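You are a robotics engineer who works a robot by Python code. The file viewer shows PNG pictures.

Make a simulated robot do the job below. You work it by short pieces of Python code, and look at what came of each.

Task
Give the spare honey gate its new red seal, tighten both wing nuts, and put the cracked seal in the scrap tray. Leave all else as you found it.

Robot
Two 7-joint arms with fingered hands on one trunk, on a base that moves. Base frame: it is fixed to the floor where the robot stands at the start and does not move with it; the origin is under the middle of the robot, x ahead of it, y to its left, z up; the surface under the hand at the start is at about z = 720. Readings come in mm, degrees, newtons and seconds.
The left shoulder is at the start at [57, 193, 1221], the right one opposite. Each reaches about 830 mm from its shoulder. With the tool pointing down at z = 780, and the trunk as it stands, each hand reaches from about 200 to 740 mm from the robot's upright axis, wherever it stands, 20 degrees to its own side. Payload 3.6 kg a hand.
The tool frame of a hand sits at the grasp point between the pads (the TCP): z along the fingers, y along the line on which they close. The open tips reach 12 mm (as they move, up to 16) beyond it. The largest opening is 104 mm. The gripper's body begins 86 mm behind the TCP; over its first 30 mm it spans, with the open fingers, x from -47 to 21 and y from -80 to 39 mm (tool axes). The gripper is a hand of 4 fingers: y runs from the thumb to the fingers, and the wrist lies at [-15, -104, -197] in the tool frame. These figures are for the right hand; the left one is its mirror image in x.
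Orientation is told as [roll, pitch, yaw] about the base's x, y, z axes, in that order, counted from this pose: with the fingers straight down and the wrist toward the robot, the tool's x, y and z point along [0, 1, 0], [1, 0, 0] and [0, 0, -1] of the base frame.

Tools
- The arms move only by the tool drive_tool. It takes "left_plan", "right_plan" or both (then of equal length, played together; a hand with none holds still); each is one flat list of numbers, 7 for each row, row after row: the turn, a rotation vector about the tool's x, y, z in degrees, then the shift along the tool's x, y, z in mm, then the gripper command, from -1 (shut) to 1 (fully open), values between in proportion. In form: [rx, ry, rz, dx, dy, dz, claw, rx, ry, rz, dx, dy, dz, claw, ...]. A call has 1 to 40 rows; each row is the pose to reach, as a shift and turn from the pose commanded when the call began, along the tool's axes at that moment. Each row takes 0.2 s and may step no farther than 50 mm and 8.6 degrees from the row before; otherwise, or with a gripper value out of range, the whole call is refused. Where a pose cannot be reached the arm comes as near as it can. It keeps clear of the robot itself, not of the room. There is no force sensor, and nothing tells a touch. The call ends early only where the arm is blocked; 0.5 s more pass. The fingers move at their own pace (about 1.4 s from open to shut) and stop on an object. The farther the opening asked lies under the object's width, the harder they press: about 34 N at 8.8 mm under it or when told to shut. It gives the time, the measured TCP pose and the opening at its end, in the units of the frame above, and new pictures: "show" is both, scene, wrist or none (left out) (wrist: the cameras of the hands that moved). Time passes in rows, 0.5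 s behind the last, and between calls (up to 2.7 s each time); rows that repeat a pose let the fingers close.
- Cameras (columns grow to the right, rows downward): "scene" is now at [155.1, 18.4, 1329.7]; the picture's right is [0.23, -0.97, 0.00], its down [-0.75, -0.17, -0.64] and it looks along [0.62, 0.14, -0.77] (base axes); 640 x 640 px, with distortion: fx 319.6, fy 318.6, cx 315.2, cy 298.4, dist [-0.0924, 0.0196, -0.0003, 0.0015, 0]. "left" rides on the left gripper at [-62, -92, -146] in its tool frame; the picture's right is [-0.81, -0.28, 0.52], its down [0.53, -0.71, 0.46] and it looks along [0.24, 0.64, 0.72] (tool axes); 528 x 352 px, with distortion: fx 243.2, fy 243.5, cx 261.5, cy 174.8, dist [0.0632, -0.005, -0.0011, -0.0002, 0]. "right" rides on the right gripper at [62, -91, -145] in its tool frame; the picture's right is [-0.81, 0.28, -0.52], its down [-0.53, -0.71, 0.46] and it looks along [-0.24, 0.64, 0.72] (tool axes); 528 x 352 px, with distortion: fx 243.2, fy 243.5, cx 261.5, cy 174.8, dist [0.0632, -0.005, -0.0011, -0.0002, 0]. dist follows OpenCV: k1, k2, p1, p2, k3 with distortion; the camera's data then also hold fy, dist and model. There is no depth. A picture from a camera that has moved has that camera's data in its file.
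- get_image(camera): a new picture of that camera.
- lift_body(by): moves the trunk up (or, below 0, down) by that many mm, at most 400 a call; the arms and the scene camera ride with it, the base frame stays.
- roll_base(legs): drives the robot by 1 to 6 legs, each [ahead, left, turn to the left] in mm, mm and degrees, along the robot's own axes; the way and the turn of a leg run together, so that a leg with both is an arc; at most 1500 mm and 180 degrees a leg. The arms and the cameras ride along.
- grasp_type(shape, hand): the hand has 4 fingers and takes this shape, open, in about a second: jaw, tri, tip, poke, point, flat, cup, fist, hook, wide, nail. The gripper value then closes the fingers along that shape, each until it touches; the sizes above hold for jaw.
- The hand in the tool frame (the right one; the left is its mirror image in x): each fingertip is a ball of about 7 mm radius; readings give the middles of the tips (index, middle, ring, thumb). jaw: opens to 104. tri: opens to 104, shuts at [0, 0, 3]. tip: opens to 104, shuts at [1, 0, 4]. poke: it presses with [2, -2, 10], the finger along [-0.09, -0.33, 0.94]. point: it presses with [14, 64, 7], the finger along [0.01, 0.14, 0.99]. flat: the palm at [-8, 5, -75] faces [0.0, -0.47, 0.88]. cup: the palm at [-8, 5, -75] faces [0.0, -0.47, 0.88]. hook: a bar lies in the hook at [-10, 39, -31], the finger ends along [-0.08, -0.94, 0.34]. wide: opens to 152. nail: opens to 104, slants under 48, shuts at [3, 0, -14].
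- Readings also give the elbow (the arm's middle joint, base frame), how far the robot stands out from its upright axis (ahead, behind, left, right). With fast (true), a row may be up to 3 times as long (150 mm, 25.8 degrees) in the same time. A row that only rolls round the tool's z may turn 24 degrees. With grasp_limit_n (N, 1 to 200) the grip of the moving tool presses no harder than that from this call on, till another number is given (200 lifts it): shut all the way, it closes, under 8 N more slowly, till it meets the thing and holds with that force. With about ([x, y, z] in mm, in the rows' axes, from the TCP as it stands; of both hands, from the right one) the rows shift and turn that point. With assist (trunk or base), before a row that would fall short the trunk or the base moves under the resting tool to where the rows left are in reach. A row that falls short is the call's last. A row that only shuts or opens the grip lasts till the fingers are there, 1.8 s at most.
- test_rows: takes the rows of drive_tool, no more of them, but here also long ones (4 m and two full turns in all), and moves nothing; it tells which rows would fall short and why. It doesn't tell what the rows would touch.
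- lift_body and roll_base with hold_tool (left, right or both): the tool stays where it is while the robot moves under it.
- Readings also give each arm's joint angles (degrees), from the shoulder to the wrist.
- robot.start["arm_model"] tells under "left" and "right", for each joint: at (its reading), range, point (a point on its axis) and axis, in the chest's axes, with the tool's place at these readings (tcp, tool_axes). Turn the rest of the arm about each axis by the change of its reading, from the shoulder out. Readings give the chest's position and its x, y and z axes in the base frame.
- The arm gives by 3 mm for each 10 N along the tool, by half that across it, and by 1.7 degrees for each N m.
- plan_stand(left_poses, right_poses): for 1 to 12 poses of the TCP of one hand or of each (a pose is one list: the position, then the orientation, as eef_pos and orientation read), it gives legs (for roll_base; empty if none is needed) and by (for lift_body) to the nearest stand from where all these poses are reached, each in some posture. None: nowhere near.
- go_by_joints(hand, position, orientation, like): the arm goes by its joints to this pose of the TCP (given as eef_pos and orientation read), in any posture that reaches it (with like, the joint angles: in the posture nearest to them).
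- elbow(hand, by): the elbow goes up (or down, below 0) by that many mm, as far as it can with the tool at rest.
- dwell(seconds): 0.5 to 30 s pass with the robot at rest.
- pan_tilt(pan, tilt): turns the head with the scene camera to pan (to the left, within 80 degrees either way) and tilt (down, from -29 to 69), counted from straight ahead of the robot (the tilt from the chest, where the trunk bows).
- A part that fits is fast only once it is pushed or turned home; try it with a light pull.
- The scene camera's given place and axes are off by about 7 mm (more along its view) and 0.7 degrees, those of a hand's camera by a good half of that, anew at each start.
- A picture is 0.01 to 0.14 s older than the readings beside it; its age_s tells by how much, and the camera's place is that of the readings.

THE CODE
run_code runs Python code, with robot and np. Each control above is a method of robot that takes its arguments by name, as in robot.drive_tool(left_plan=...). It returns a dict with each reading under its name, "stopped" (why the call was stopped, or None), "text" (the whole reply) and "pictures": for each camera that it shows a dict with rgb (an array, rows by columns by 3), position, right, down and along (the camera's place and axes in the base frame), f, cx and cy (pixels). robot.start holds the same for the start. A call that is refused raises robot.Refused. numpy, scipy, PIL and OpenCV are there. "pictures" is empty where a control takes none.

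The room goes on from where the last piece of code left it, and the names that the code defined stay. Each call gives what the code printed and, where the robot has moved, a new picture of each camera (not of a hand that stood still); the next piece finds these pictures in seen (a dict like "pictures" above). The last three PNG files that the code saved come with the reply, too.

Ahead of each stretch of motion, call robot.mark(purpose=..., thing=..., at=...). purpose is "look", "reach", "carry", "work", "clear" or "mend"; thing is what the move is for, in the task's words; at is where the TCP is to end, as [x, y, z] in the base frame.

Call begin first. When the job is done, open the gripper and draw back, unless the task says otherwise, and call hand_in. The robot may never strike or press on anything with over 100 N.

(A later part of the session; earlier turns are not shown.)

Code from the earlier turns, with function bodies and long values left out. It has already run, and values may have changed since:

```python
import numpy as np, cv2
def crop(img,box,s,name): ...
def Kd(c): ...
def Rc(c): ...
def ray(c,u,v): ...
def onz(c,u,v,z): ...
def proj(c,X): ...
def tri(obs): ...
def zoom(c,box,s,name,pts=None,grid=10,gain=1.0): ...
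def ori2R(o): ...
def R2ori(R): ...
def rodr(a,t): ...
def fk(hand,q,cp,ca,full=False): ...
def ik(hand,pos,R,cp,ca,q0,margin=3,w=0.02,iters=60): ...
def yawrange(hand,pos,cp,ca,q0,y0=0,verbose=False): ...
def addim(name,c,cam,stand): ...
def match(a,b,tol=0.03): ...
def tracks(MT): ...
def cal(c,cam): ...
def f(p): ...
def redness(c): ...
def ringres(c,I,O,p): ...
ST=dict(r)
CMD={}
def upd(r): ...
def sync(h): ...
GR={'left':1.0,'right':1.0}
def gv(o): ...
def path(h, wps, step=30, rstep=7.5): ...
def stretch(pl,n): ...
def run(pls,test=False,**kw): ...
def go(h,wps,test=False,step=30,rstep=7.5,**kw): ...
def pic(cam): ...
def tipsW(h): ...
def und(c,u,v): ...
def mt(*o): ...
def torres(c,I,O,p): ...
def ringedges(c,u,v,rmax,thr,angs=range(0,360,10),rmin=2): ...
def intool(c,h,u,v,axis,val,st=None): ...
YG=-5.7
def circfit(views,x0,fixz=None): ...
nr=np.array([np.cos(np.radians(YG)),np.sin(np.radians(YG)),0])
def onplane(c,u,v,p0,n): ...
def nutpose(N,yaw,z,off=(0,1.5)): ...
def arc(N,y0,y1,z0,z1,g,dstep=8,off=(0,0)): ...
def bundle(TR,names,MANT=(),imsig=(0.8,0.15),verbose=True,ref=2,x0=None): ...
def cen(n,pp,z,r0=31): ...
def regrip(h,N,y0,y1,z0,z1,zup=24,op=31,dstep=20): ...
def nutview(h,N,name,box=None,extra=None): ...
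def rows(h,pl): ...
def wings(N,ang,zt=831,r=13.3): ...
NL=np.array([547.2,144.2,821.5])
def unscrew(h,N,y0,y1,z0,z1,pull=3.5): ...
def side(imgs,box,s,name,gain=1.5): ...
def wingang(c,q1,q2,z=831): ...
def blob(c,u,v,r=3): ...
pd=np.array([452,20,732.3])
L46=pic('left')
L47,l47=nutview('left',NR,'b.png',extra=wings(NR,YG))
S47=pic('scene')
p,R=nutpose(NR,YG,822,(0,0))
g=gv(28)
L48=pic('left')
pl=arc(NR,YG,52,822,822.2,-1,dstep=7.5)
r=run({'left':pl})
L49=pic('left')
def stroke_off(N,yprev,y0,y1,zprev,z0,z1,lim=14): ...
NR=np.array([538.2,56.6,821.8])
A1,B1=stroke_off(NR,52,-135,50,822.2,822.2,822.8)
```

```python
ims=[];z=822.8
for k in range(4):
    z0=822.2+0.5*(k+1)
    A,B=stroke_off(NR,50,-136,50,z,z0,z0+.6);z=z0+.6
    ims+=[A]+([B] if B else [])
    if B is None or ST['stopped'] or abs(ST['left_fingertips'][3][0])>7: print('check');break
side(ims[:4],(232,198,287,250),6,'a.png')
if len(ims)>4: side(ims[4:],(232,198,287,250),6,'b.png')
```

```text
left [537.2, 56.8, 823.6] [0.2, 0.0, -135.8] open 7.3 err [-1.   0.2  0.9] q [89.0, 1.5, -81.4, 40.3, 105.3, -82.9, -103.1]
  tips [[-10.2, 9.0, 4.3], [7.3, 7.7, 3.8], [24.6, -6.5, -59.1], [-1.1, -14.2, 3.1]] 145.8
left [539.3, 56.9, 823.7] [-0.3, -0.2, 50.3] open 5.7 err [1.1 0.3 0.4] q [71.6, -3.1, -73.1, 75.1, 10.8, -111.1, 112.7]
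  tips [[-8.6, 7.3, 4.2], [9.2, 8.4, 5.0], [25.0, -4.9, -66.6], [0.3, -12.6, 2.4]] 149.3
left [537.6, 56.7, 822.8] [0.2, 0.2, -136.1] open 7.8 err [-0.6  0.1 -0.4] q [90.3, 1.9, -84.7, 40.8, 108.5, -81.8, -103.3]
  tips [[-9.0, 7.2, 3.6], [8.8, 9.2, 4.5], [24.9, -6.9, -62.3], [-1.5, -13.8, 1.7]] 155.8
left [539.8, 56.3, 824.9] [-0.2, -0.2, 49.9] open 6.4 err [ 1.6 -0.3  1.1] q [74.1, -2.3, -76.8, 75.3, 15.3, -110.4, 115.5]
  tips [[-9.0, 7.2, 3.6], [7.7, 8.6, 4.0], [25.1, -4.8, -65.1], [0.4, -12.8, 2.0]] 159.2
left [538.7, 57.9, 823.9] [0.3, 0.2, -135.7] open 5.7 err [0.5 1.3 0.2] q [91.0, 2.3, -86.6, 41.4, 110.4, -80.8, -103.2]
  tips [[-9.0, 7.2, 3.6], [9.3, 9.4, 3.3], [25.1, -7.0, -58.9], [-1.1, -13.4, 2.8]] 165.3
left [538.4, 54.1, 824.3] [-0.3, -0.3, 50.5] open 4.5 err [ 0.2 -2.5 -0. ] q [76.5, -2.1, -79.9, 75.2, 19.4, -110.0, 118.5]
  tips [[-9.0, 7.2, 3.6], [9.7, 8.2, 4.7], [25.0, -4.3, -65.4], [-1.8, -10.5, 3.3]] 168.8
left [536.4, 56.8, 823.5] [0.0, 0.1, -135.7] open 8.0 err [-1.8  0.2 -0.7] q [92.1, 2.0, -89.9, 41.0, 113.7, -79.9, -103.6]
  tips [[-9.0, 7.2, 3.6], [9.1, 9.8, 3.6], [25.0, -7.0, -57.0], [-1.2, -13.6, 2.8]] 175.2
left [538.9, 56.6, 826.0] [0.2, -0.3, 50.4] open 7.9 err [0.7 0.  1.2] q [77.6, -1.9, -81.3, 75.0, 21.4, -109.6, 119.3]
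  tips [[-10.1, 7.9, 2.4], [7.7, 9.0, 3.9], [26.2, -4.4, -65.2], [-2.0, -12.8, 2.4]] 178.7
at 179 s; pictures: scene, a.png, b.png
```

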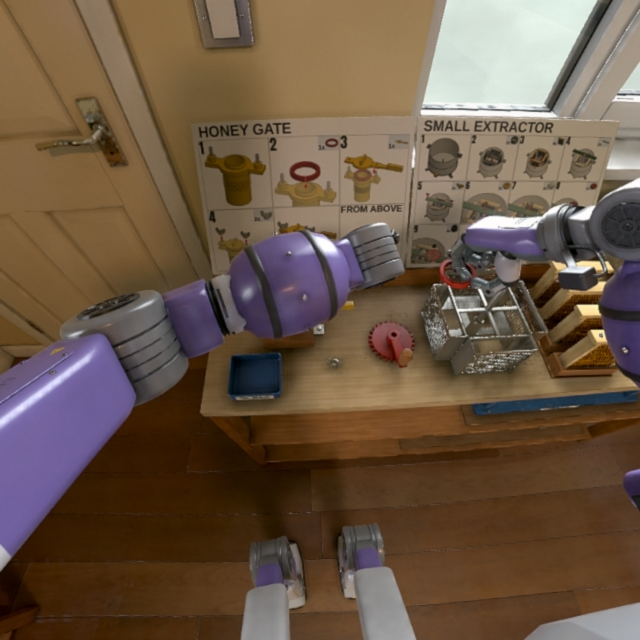

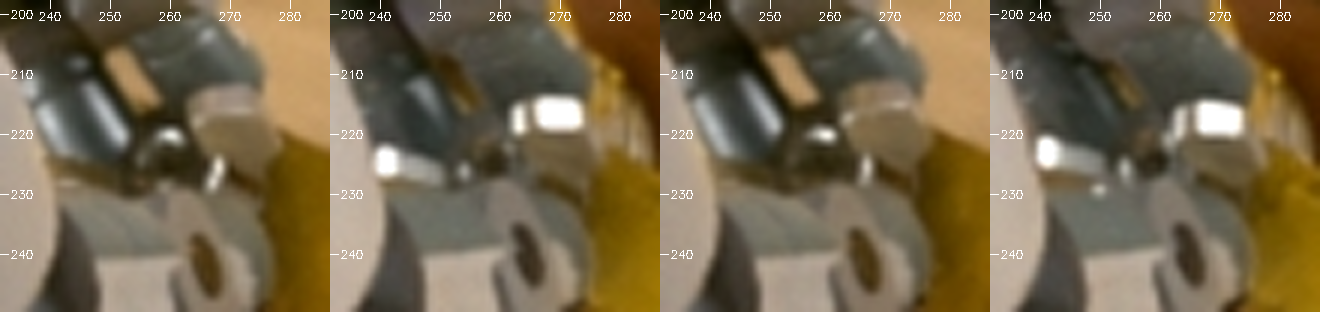

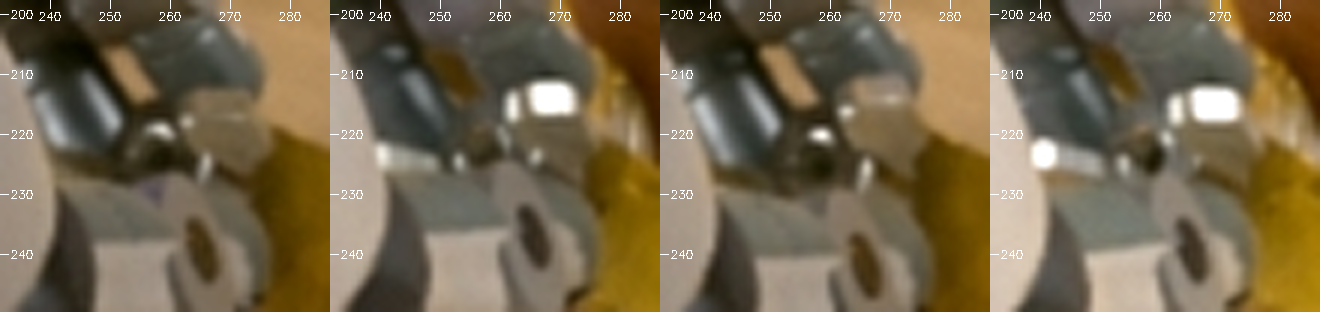

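```python
pl=regrip('left',NR,50,-136,824.8,824.3,zup=24,op=28)
pl+=[(pl[-1][0],pl[-1][1],-1.0)]*2
r=run({'left':pl},grasp_limit_n=14);print('  tips',r['left_fingertips'],r['time_s'])
A=pic('left')
r=run({'left':arc(NR,-136,-6,824.3,825.3,-1,dstep=13)+arc(NR,-6,52,825.3,830,-1,dstep=10)});print(r['left_fingertips'],r['time_s'],'fk',fk('left',r['left_joint angles'],ST['chest position'],ST['chest axes'])[0].round(1))
B=pic('left')
side([ims[-1],A,B],(230,195,295,260),7,'a.png')
```

```text
left [538.6, 56.5, 825.9] [-0.3, 0.1, -136.0] open 5.8 err [ 0.4 -0.1  1.6] q [91.9, 1.6, -88.8, 40.1, 112.7, -80.9, -103.9]
  tips [[-8.9, 8.8, 4.1], [10.0, 9.2, 4.1], [25.0, -7.0, -60.4], [-0.9, -14.0, 3.0]] 185.0
left [538.6, 56.0, 829.9] [-0.3, 0.1, 52.4] open 4.8 err [ 0.4 -0.6 -0.1] q [78.1, -2.3, -80.8, 74.8, 22.2, -110.7, 120.8]
[[-8.9, 8.8, 4.1], [9.2, 9.1, 3.8], [24.9, -4.5, -66.4], [0.4, -12.4, 3.3]] 188.8 fk [538.1  55.7 829.2]
at 189 s; pictures: scene, left, a.png
```

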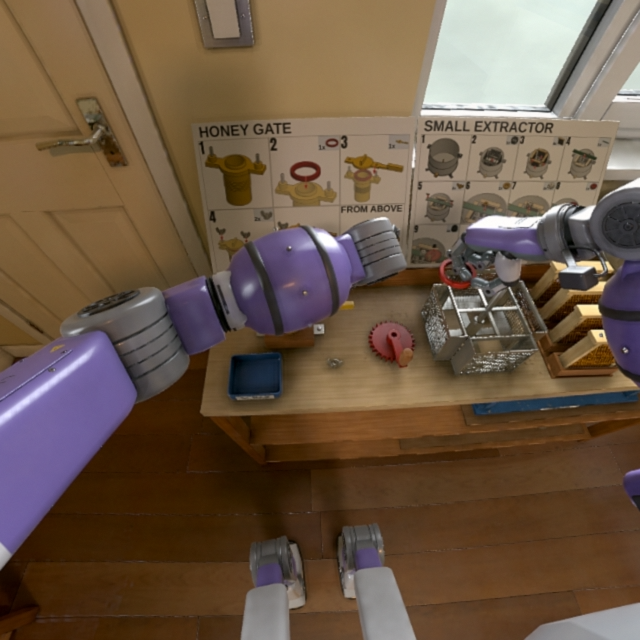

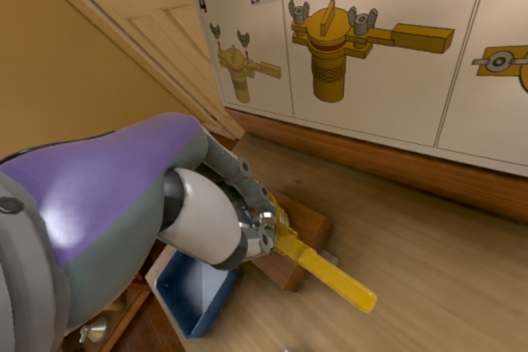

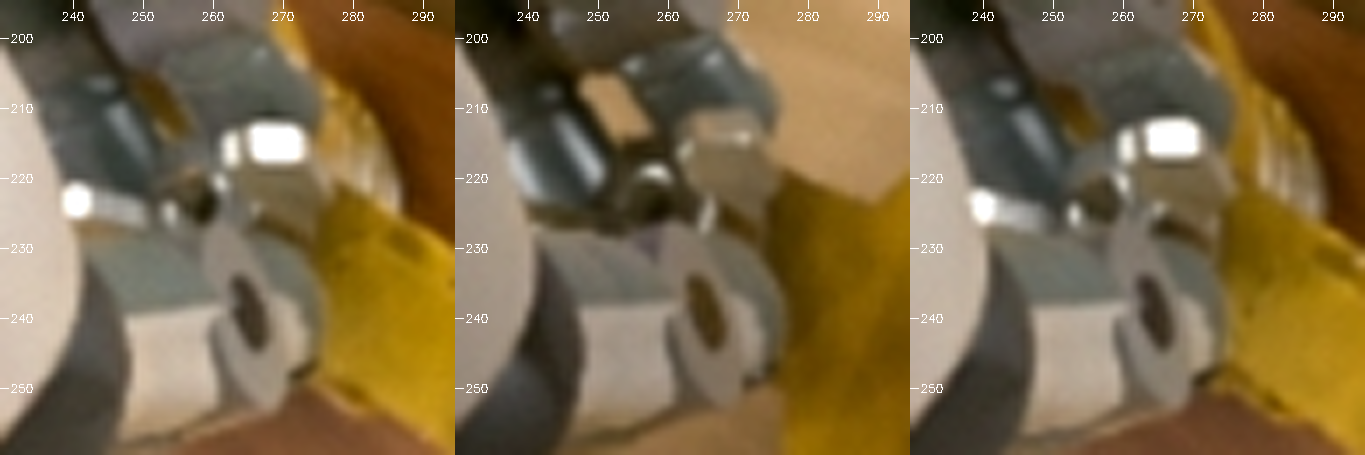

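```python
robot.mark(purpose="carry",thing="right wing nut",at=[448,-24,733])
p,R=CMD['left']
r=go('left',[(p+[0,0,12],R,None,4),(p+[0,0,24],R,None,14)]);print(r['left_fingertips'])
L50=pic('left');zoom(L50,(225,190,335,280),9,'a.png',gain=1.5)
W=[([495,20,850],[0,0,25],None,30),([452,-20,800],[0,0,-2],None,30),([448,-24,752],[0,0,YG],None,24),([448,-24,738],[0,0,YG],None,7),([448,-24,732.3],[0,0,YG],None,3)]
t=go('left',W,test=True,rstep=8.3)
```

```text
left [538.0, 56.0, 854.3] [-0.3, 0.1, 52.1] open 3.7 err [-0.2 -0.6  0.3] q [82.4, -1.3, -82.9, 78.0, 27.9, -112.7, 123.2]
[[-8.5, 7.8, 4.6], [8.7, 7.8, 4.6], [24.9, -4.5, -66.4], [0.3, -13.4, 3.7]]
every row is in reach
left fingertips at the last pose, as now bent (base frame): [[455.0, -33.0, 728.0], [456.0, -16.0, 728.0], [446.0, 1.0, 798.0], [435.0, -23.0, 729.0]]
at 190 s; pictures: scene, left, a.png
```

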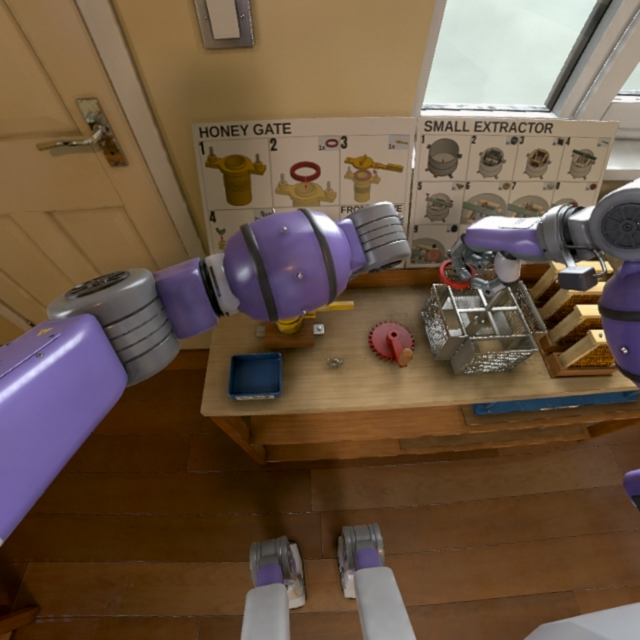

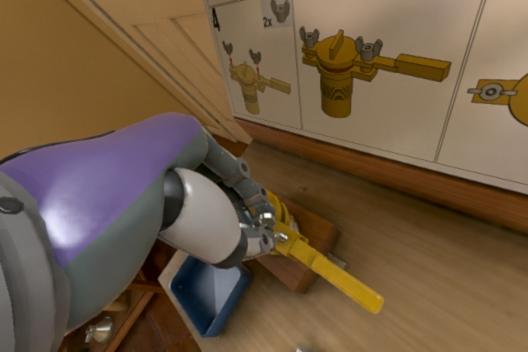

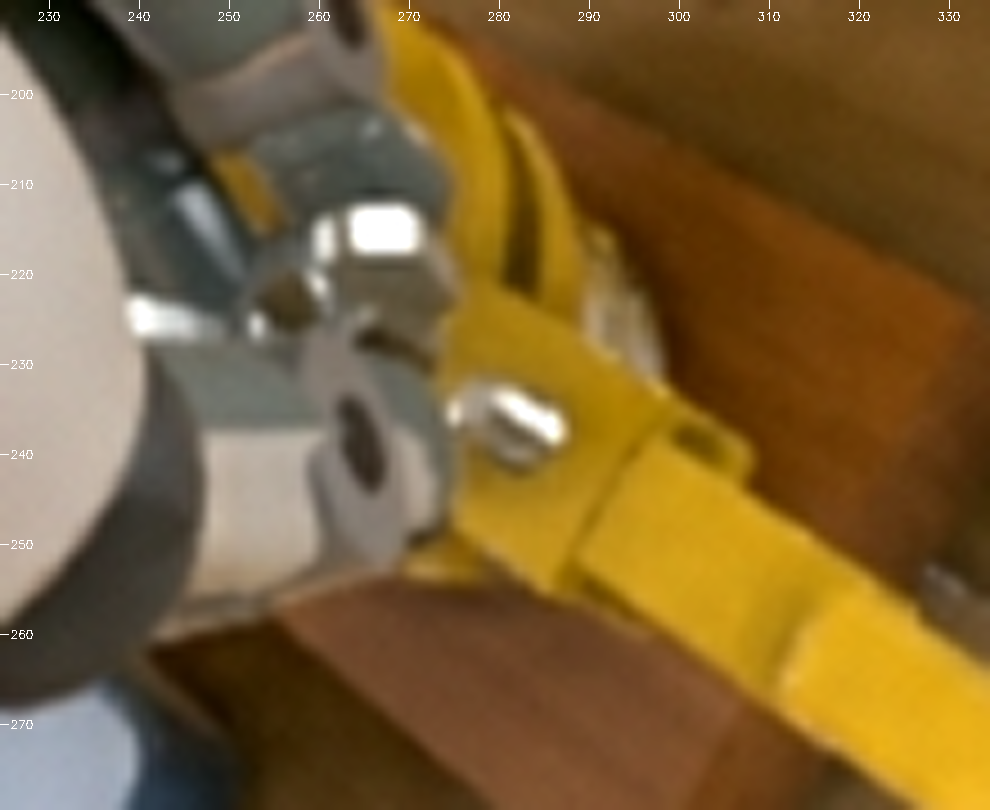

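```python
pl=path('left',W,rstep=8.3);pl+=[pl[-1],(pl[-1][0],pl[-1][1],gv(30))]
r=run({'left':pl})
L51=pic('left');zoom(L51,(225,190,315,275),8,'a.png',gain=1.5)
GC=np.array([542.7,100.4,808.8])
robot.mark(purpose="reach",thing="gate",at=[543,100,822])
W=[([448,-24,762],[0,0,YG],None,17),([456,5,835],[0,0,-30],None,35),([505,70,862],[0,0,-68],None,35),([GC[0],GC[1],850],[0,0,YG-90],gv(26),25)]
go('left',W,test=True,rstep=8.4)
r=go('left',W,rstep=8.4)
L52=pic('left');l52=cal(L52,'left')
rib=np.array([GC+nr*19+[0,0,13],GC-nr*19+[0,0,13],NL,NR])
zoom(L52,(220,160,350,290),7,'b.png',gain=1.4,pts=proj(l52,rib))
S52=pic('scene');zoom(S52,(240,270,400,400),6,'c.png',gain=1.3)
```

```text
left [446.3, -24.1, 732.6] [0.1, 0.0, -6.0] open 29.8 err [-1.7 -0.1  0.3] q [76.3, 1.2, -106.4, 86.0, 14.7, -77.2, 99.8]
every row is in reach
left fingertips at the last pose, as now bent (base frame): [[531.0, 79.0, 846.0], [549.0, 79.0, 846.0], [568.0, 105.0, 906.0], [544.0, 124.0, 847.0]]
left [542.0, 100.7, 850.5] [-0.2, -0.1, -95.5] open 25.9 err [-0.7  0.3  0.5] q [101.6, 25.7, -104.7, 78.0, 117.8, -44.3, -60.3]
at 198 s; pictures: scene, left, a.png, b.png, c.png
```

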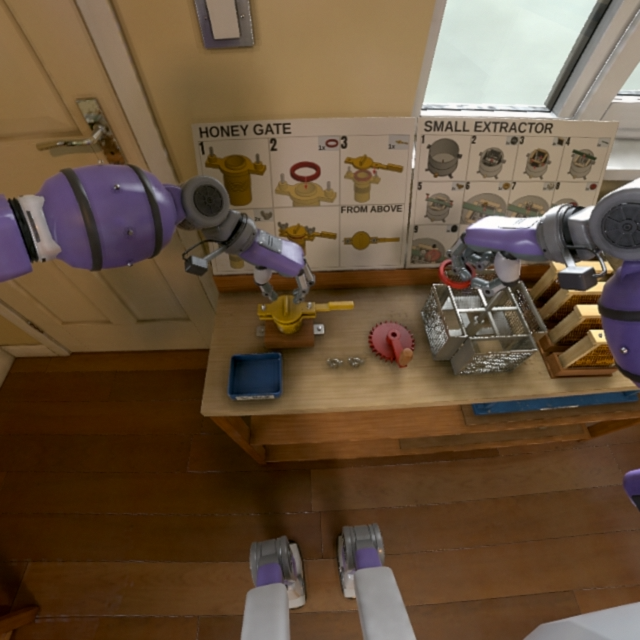

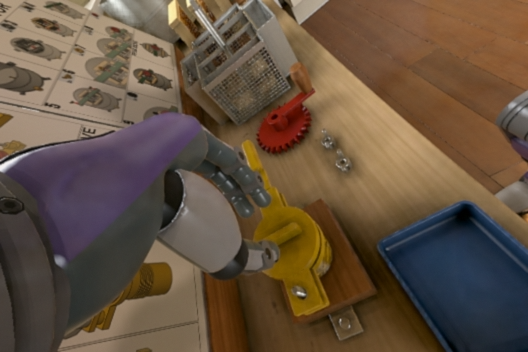

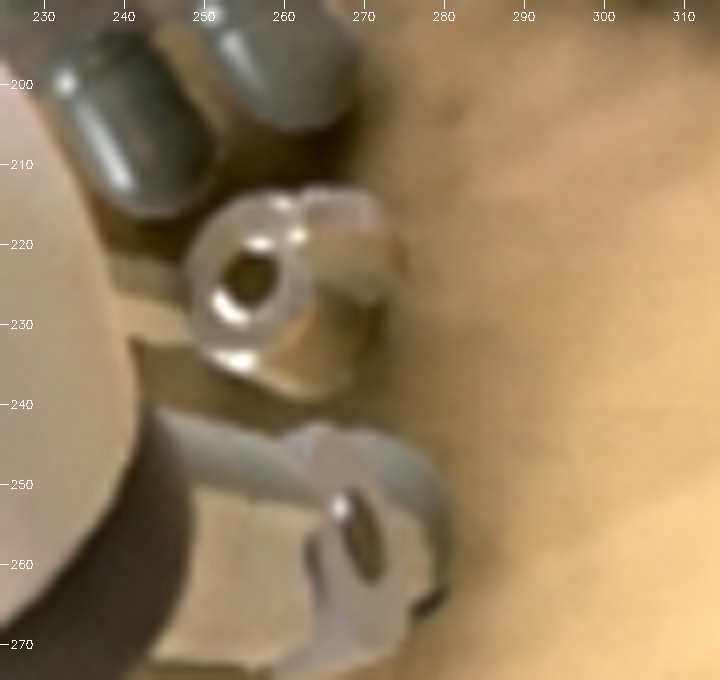

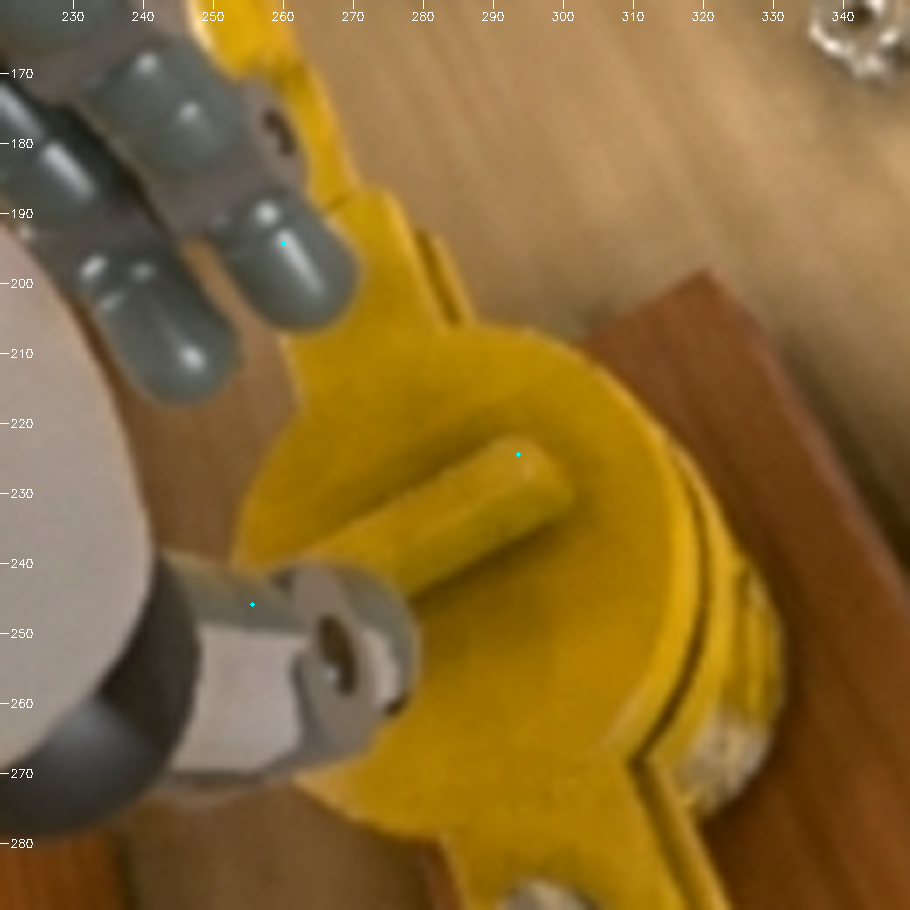

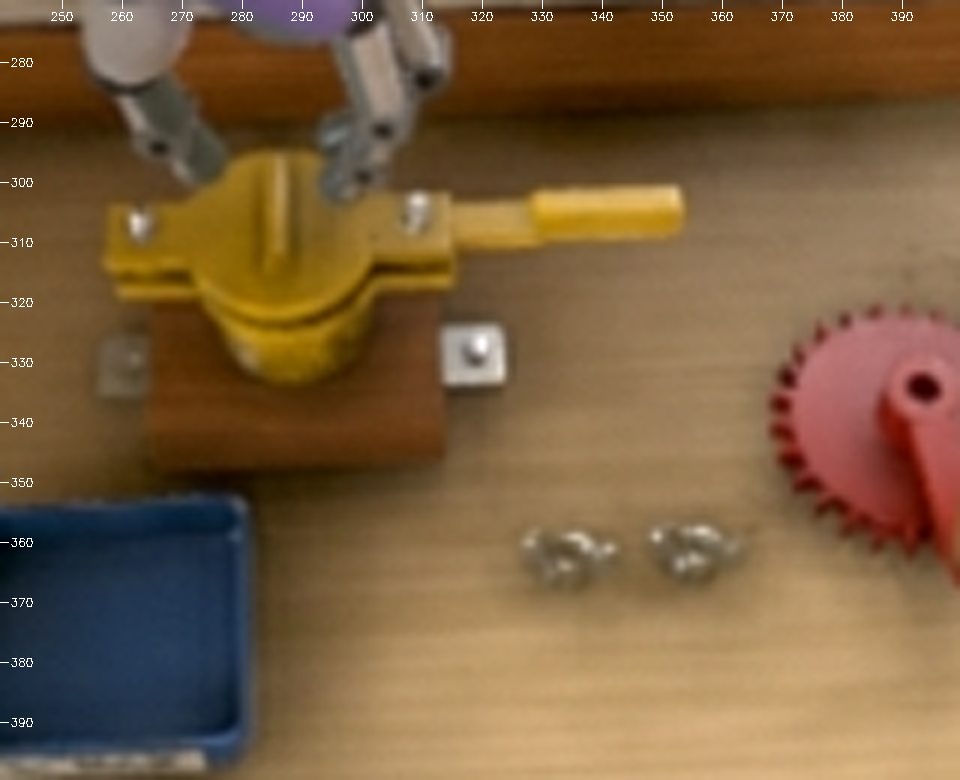

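```python
p,R=nutpose(GC,YG-90,822,(0,0));g=gv(26)
pl=[(p+[0,0,d],R,g) for d in(18,9,3.5,0)]+[(p,R,-1.0)]*3
r=run({'left':pl},grasp_limit_n=16);print(r['left_fingertips'],r['time_s'])
L53=pic('left');zoom(L53,(220,160,350,290),7,'a.png',gain=1.4)
robot.mark(purpose="carry",thing="gate",at=[543,100,830])
r=go('left',[(p+[0,0,8],R,None,2.7)]);print(r['left_fingertips'],r['time_s'])
L54=pic('left');zoom(L54,(220,160,350,290),7,'b.png',gain=1.4)
S54=pic('scene');zoom(S54,(240,270,370,350),8,'c.png',gain=1.3)
```

```text
left [541.9, 99.9, 822.3] [-0.1, -0.1, -95.4] open 0.2 err [-0.8 -0.5  0.3] q [98.8, 24.0, -105.6, 74.3, 118.7, -42.8, -63.7]
[[-8.9, 6.4, 3.9], [8.0, 5.3, 3.7], [24.5, -7.7, -63.0], [0.0, -10.2, 2.6]] 201.1
left [541.3, 99.8, 830.3] [-0.1, 0.0, -95.4] open 0.2 err [-1.4 -0.6  0.3] q [99.7, 24.5, -105.6, 75.5, 118.3, -43.0, -62.4]
[[-8.9, 6.4, 3.9], [8.0, 5.3, 3.7], [25.2, -3.6, -66.1], [0.7, -9.3, 2.3]] 202.0
at 202 s; pictures: scene, left, a.png, b.png, c.png
```

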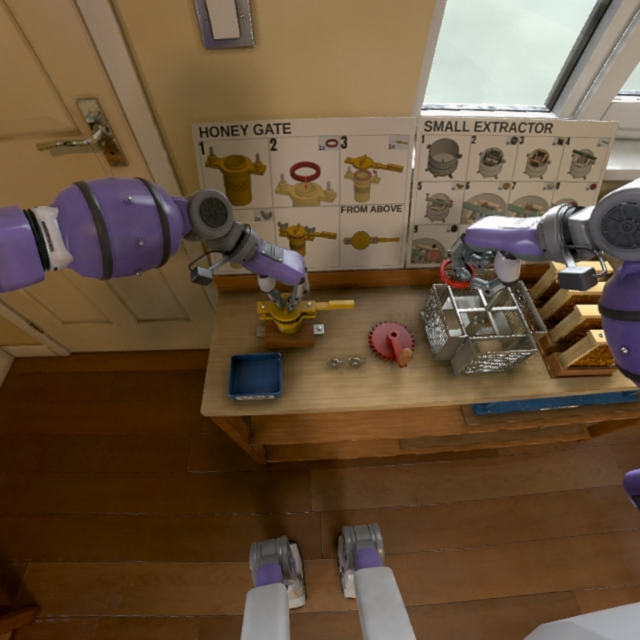

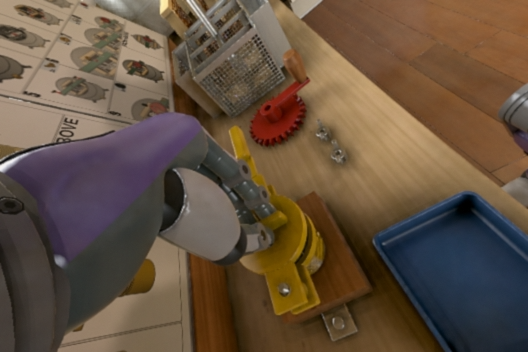

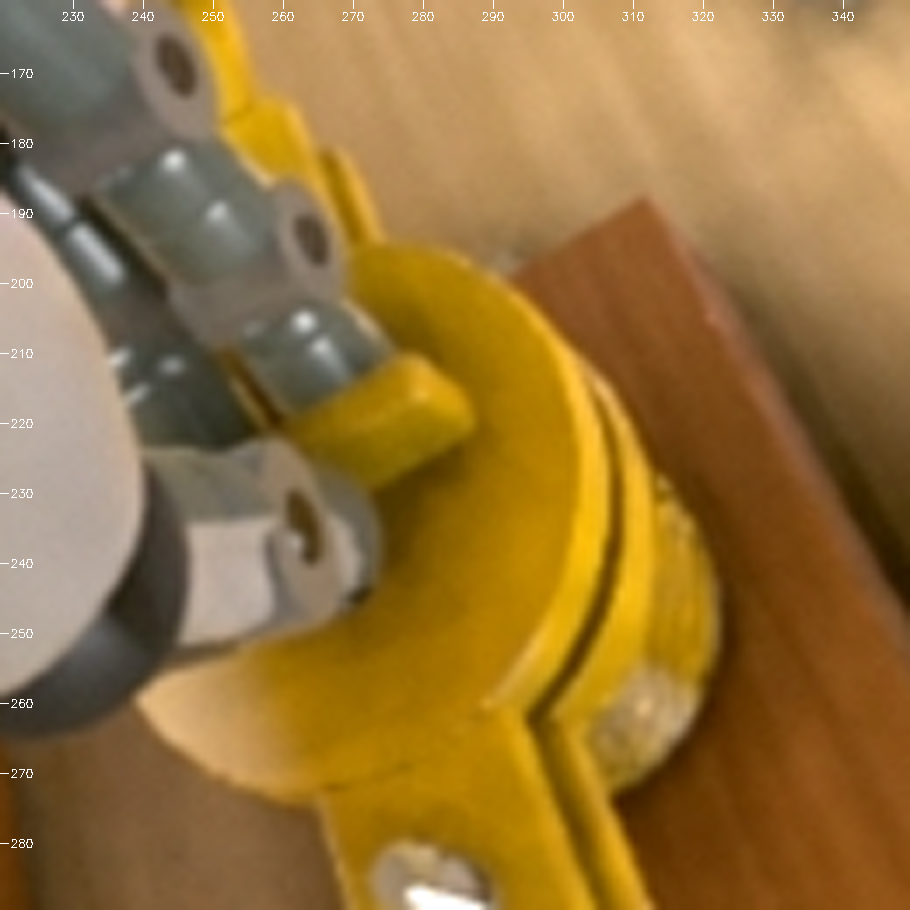

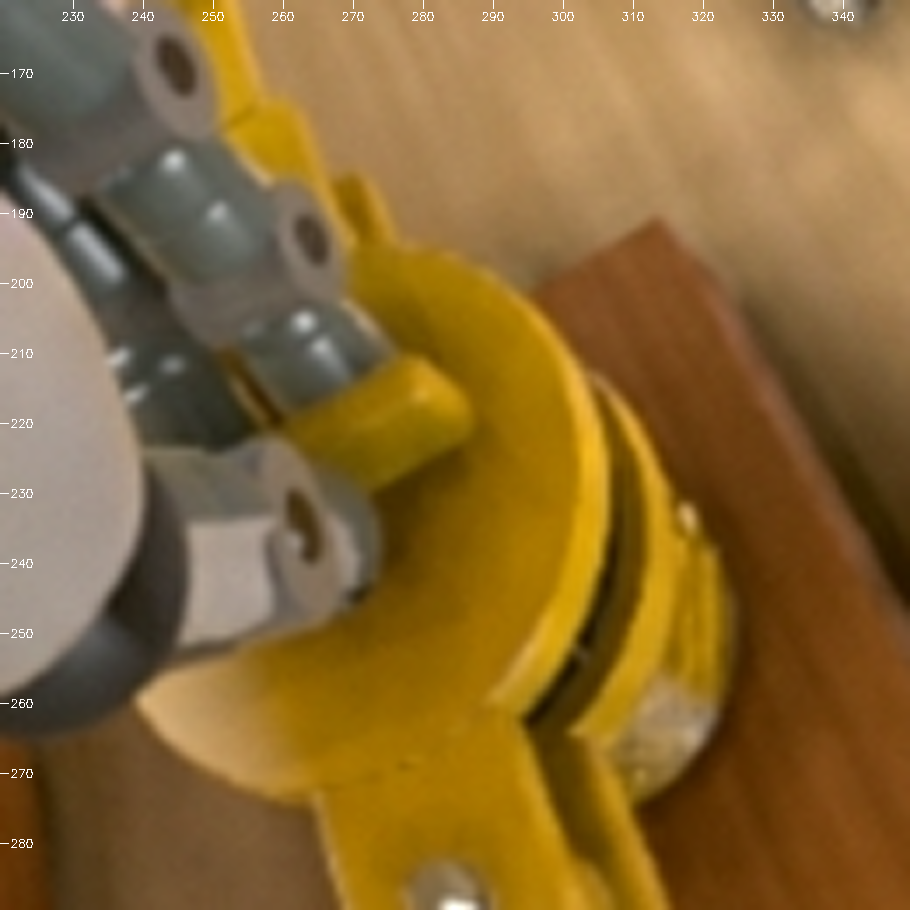

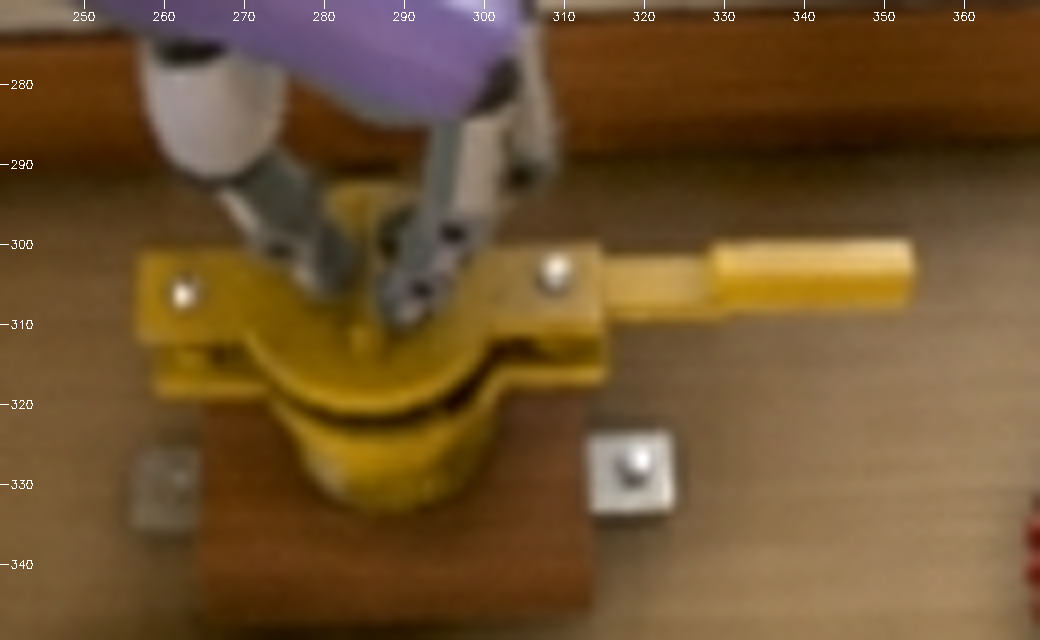

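```python
robot.mark(purpose="carry",thing="gate",at=[404,55,738])
p,R=CMD['left']
W=[(p+[0,0,12],R,None,4),(p+[0,0,24],R,None,12),([470,78,846],R,None,25),([412,58,800],R,None,25),([404,55,765],R,None,18),([404,55,746],R,None,10)]
go('left',W,test=True)
r=go('left',W);print(r['left_fingertips'],r['time_s'])
L55=pic('left');zoom(L55,(200,110,380,330),4.5,'a.png',gain=1.4,grid=20)
S55=pic('scene');zoom(S55,(240,270,400,420),6.5,'b.png',gain=1.3)
R55=pic('right');zoom(R55,(0,20,200,230),5,'c.png',gain=1.3,grid=20)
```

```text
every row is in reach
left fingertips at the last pose, as now bent (base frame): [[394.0, 50.0, 742.0], [411.0, 48.0, 742.0], [429.0, 56.0, 812.0], [404.0, 64.0, 743.0]]
left [402.3, 54.6, 746.7] [-0.1, 0.1, -95.9] open 0.8 err [-1.7 -0.4  0.7] q [98.0, 20.0, -124.7, 95.0, 86.0, -17.4, -24.3]
[[-8.9, 6.4, 3.9], [8.0, 5.3, 3.7], [25.2, -3.6, -66.1], [0.7, -9.3, 2.3]] 205.8
at 206 s; pictures: scene, left, a.png, b.png, c.png
```

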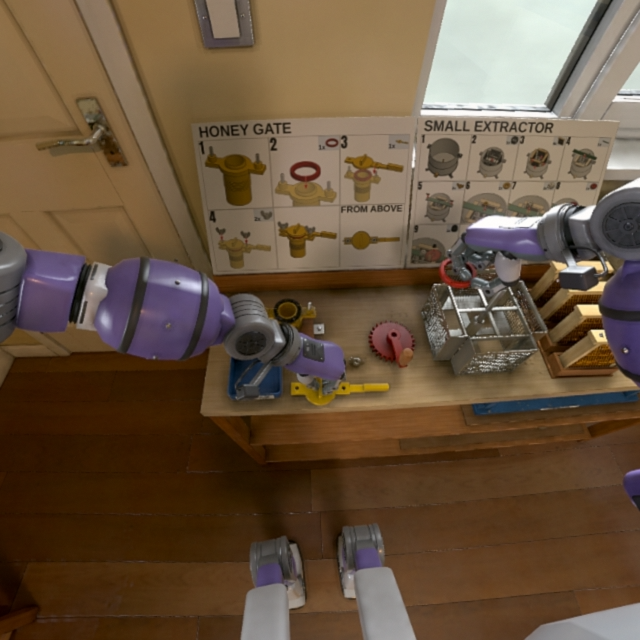

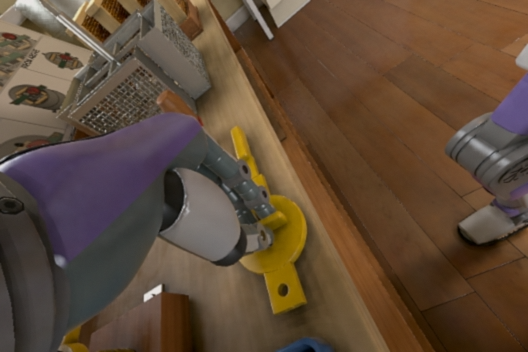

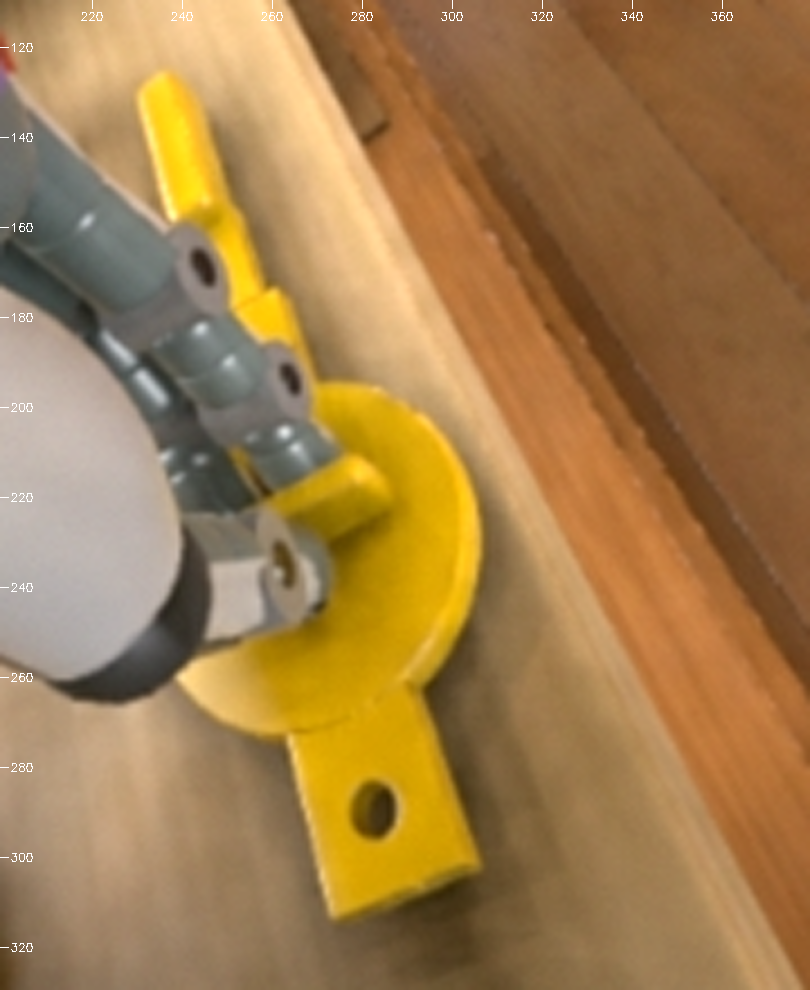

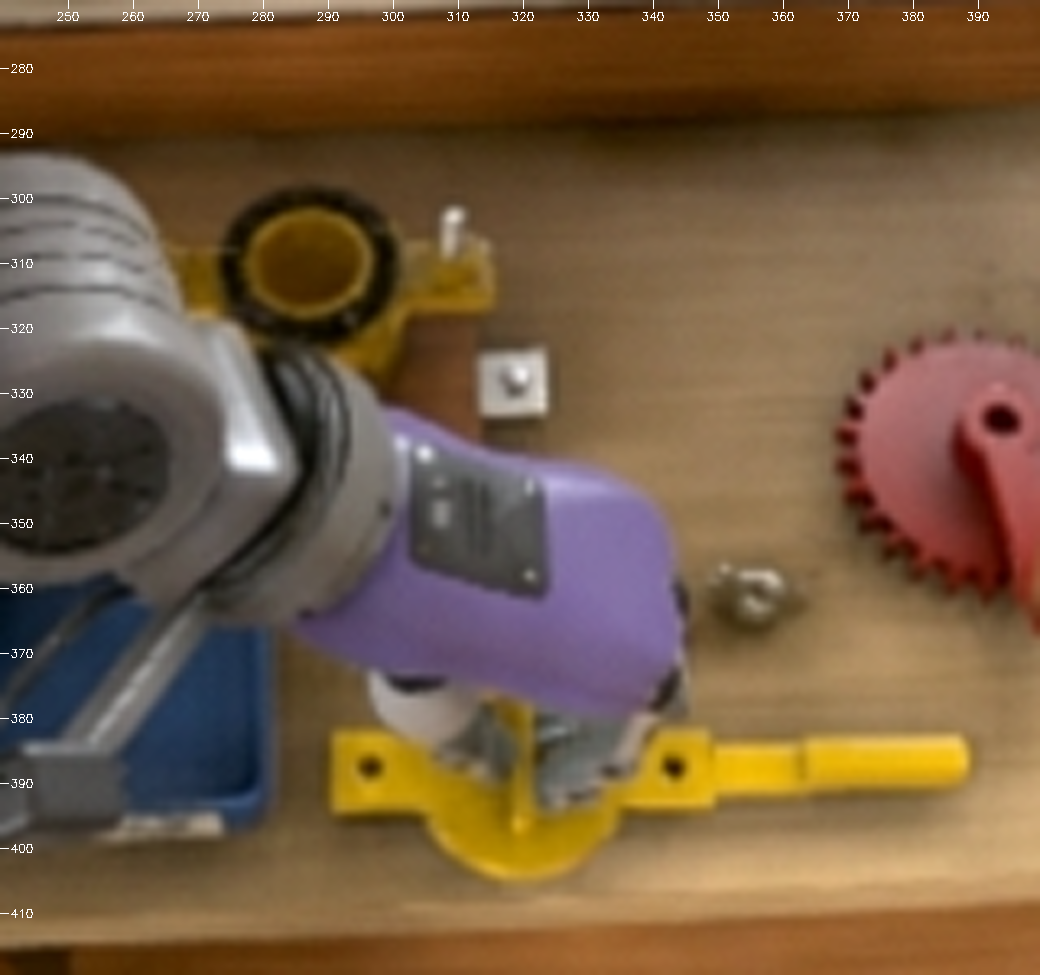

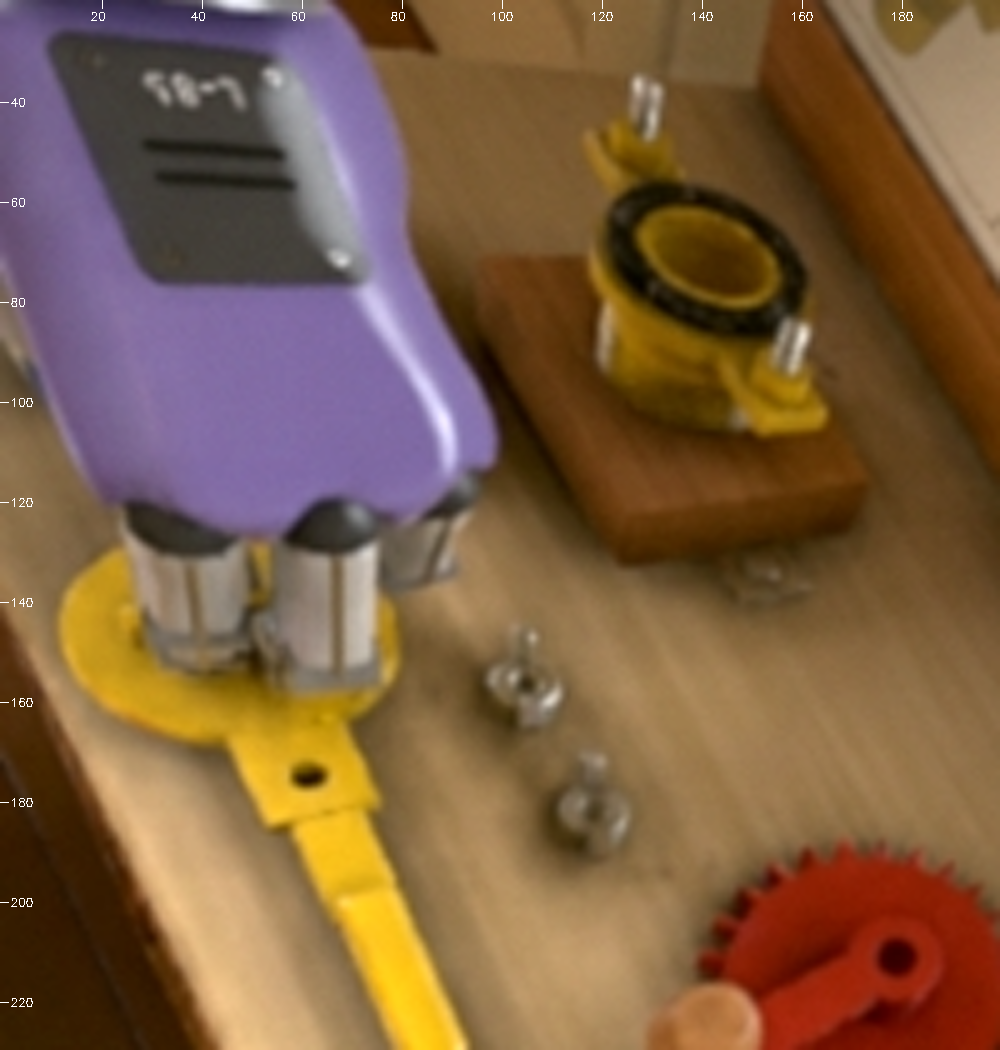

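```python
R=CMD['left'][1]
r=go('left',[([407,55,740],R,None,6),([407,55,737.3],R,None,1.5)]);print(r['left_fingertips'],'fk',fk('left',r['left_joint angles'],ST['chest position'],ST['chest axes'])[0].round(1))
L56=pic('left')
side([L55,L56],(215,110,320,330),4.5,'a.png',gain=1.3)
```

```text
left [406.5, 54.3, 738.0] [-0.1, 0.0, -95.9] open 0.8 err [-0.5 -0.7  0.7] q [96.5, 19.8, -124.0, 92.9, 88.9, -17.5, -28.4]
[[-8.9, 6.4, 3.9], [8.0, 5.3, 3.7], [25.2, -3.6, -66.1], [0.9, -10.0, 3.0]] fk [408.2  54.1 738.8]
at 207 s; pictures: scene, left, a.png
```

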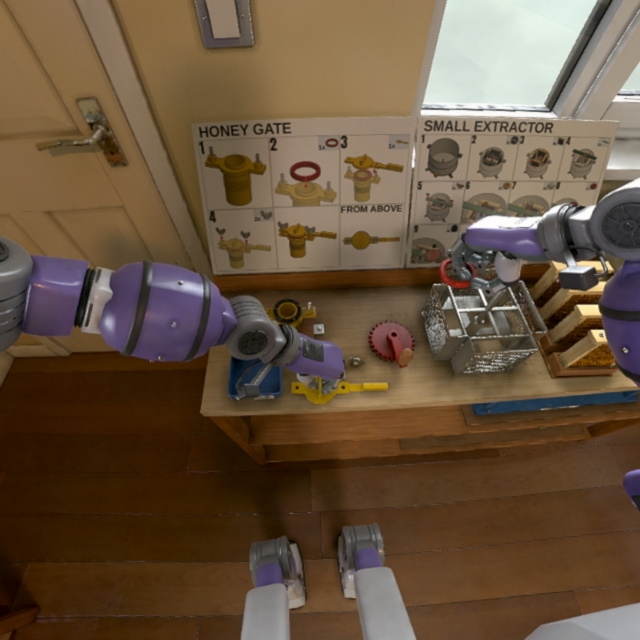

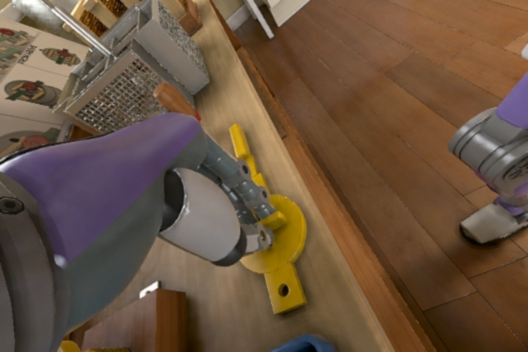

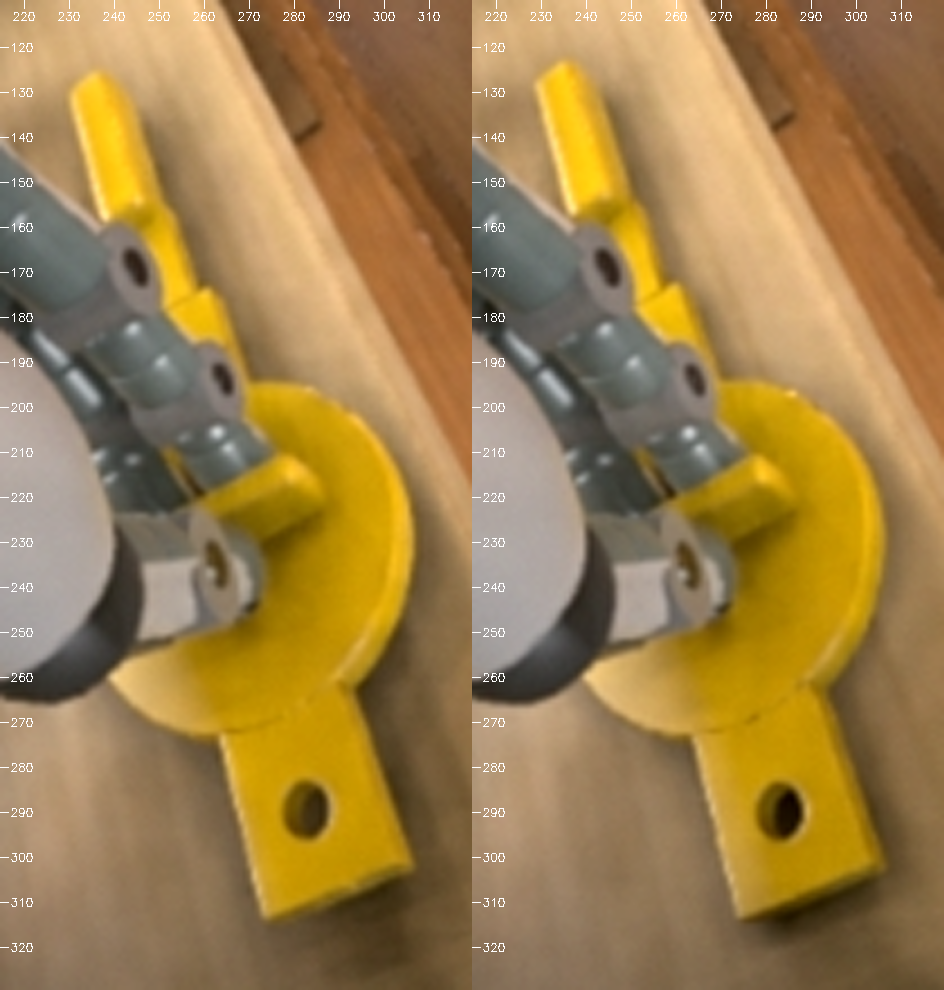

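```python
p,R=CMD['left']
robot.mark(purpose="reach",thing="cracked seal",at=[543,100,810])
pl=[(p,R,gv(28))];GR['left']=gv(28)
W=[(p+[0,0,28],R,None,16),([440,66,830],[0,0,-70],gv(45),35),([500,90,865],[0,0,-32],gv(66),30),([535,101,858],[0,0,YG],gv(70),20)]
pl+=path('left',W,rstep=8.4)
run({'left':pl},test=True)
r=run({'left':pl});print(r['left_fingertips'],r['time_s'])
L57=pic('left');l57=cal(L57,'left')
zoom(L57,(230,170,360,290),8,'a.png',gain=1.5)
S57=pic('scene');zoom(S57,(240,270,400,420),6.5,'b.png',gain=1.3)
R57=pic('right');zoom(R57,(110,25,175,115),11,'c.png',gain=1.5)
```

```text
every row is in reach
left fingertips at the last pose, as now bent (base frame): [[539.0, 91.0, 854.0], [541.0, 108.0, 854.0], [533.0, 126.0, 924.0], [525.0, 103.0, 855.0]]
left [534.3, 100.4, 858.3] [0.1, -0.2, -5.5] open 68.6 err [-0.7 -0.6  0.3] q [87.2, 25.9, -90.9, 107.1, 27.0, -78.6, 82.4]
[[-9.3, 42.5, 3.6], [8.7, 41.6, 3.4], [25.0, -7.1, -55.0], [-0.8, -42.2, 3.5]] 211.7
at 212 s; pictures: scene, left, a.png, b.png, c.png
```

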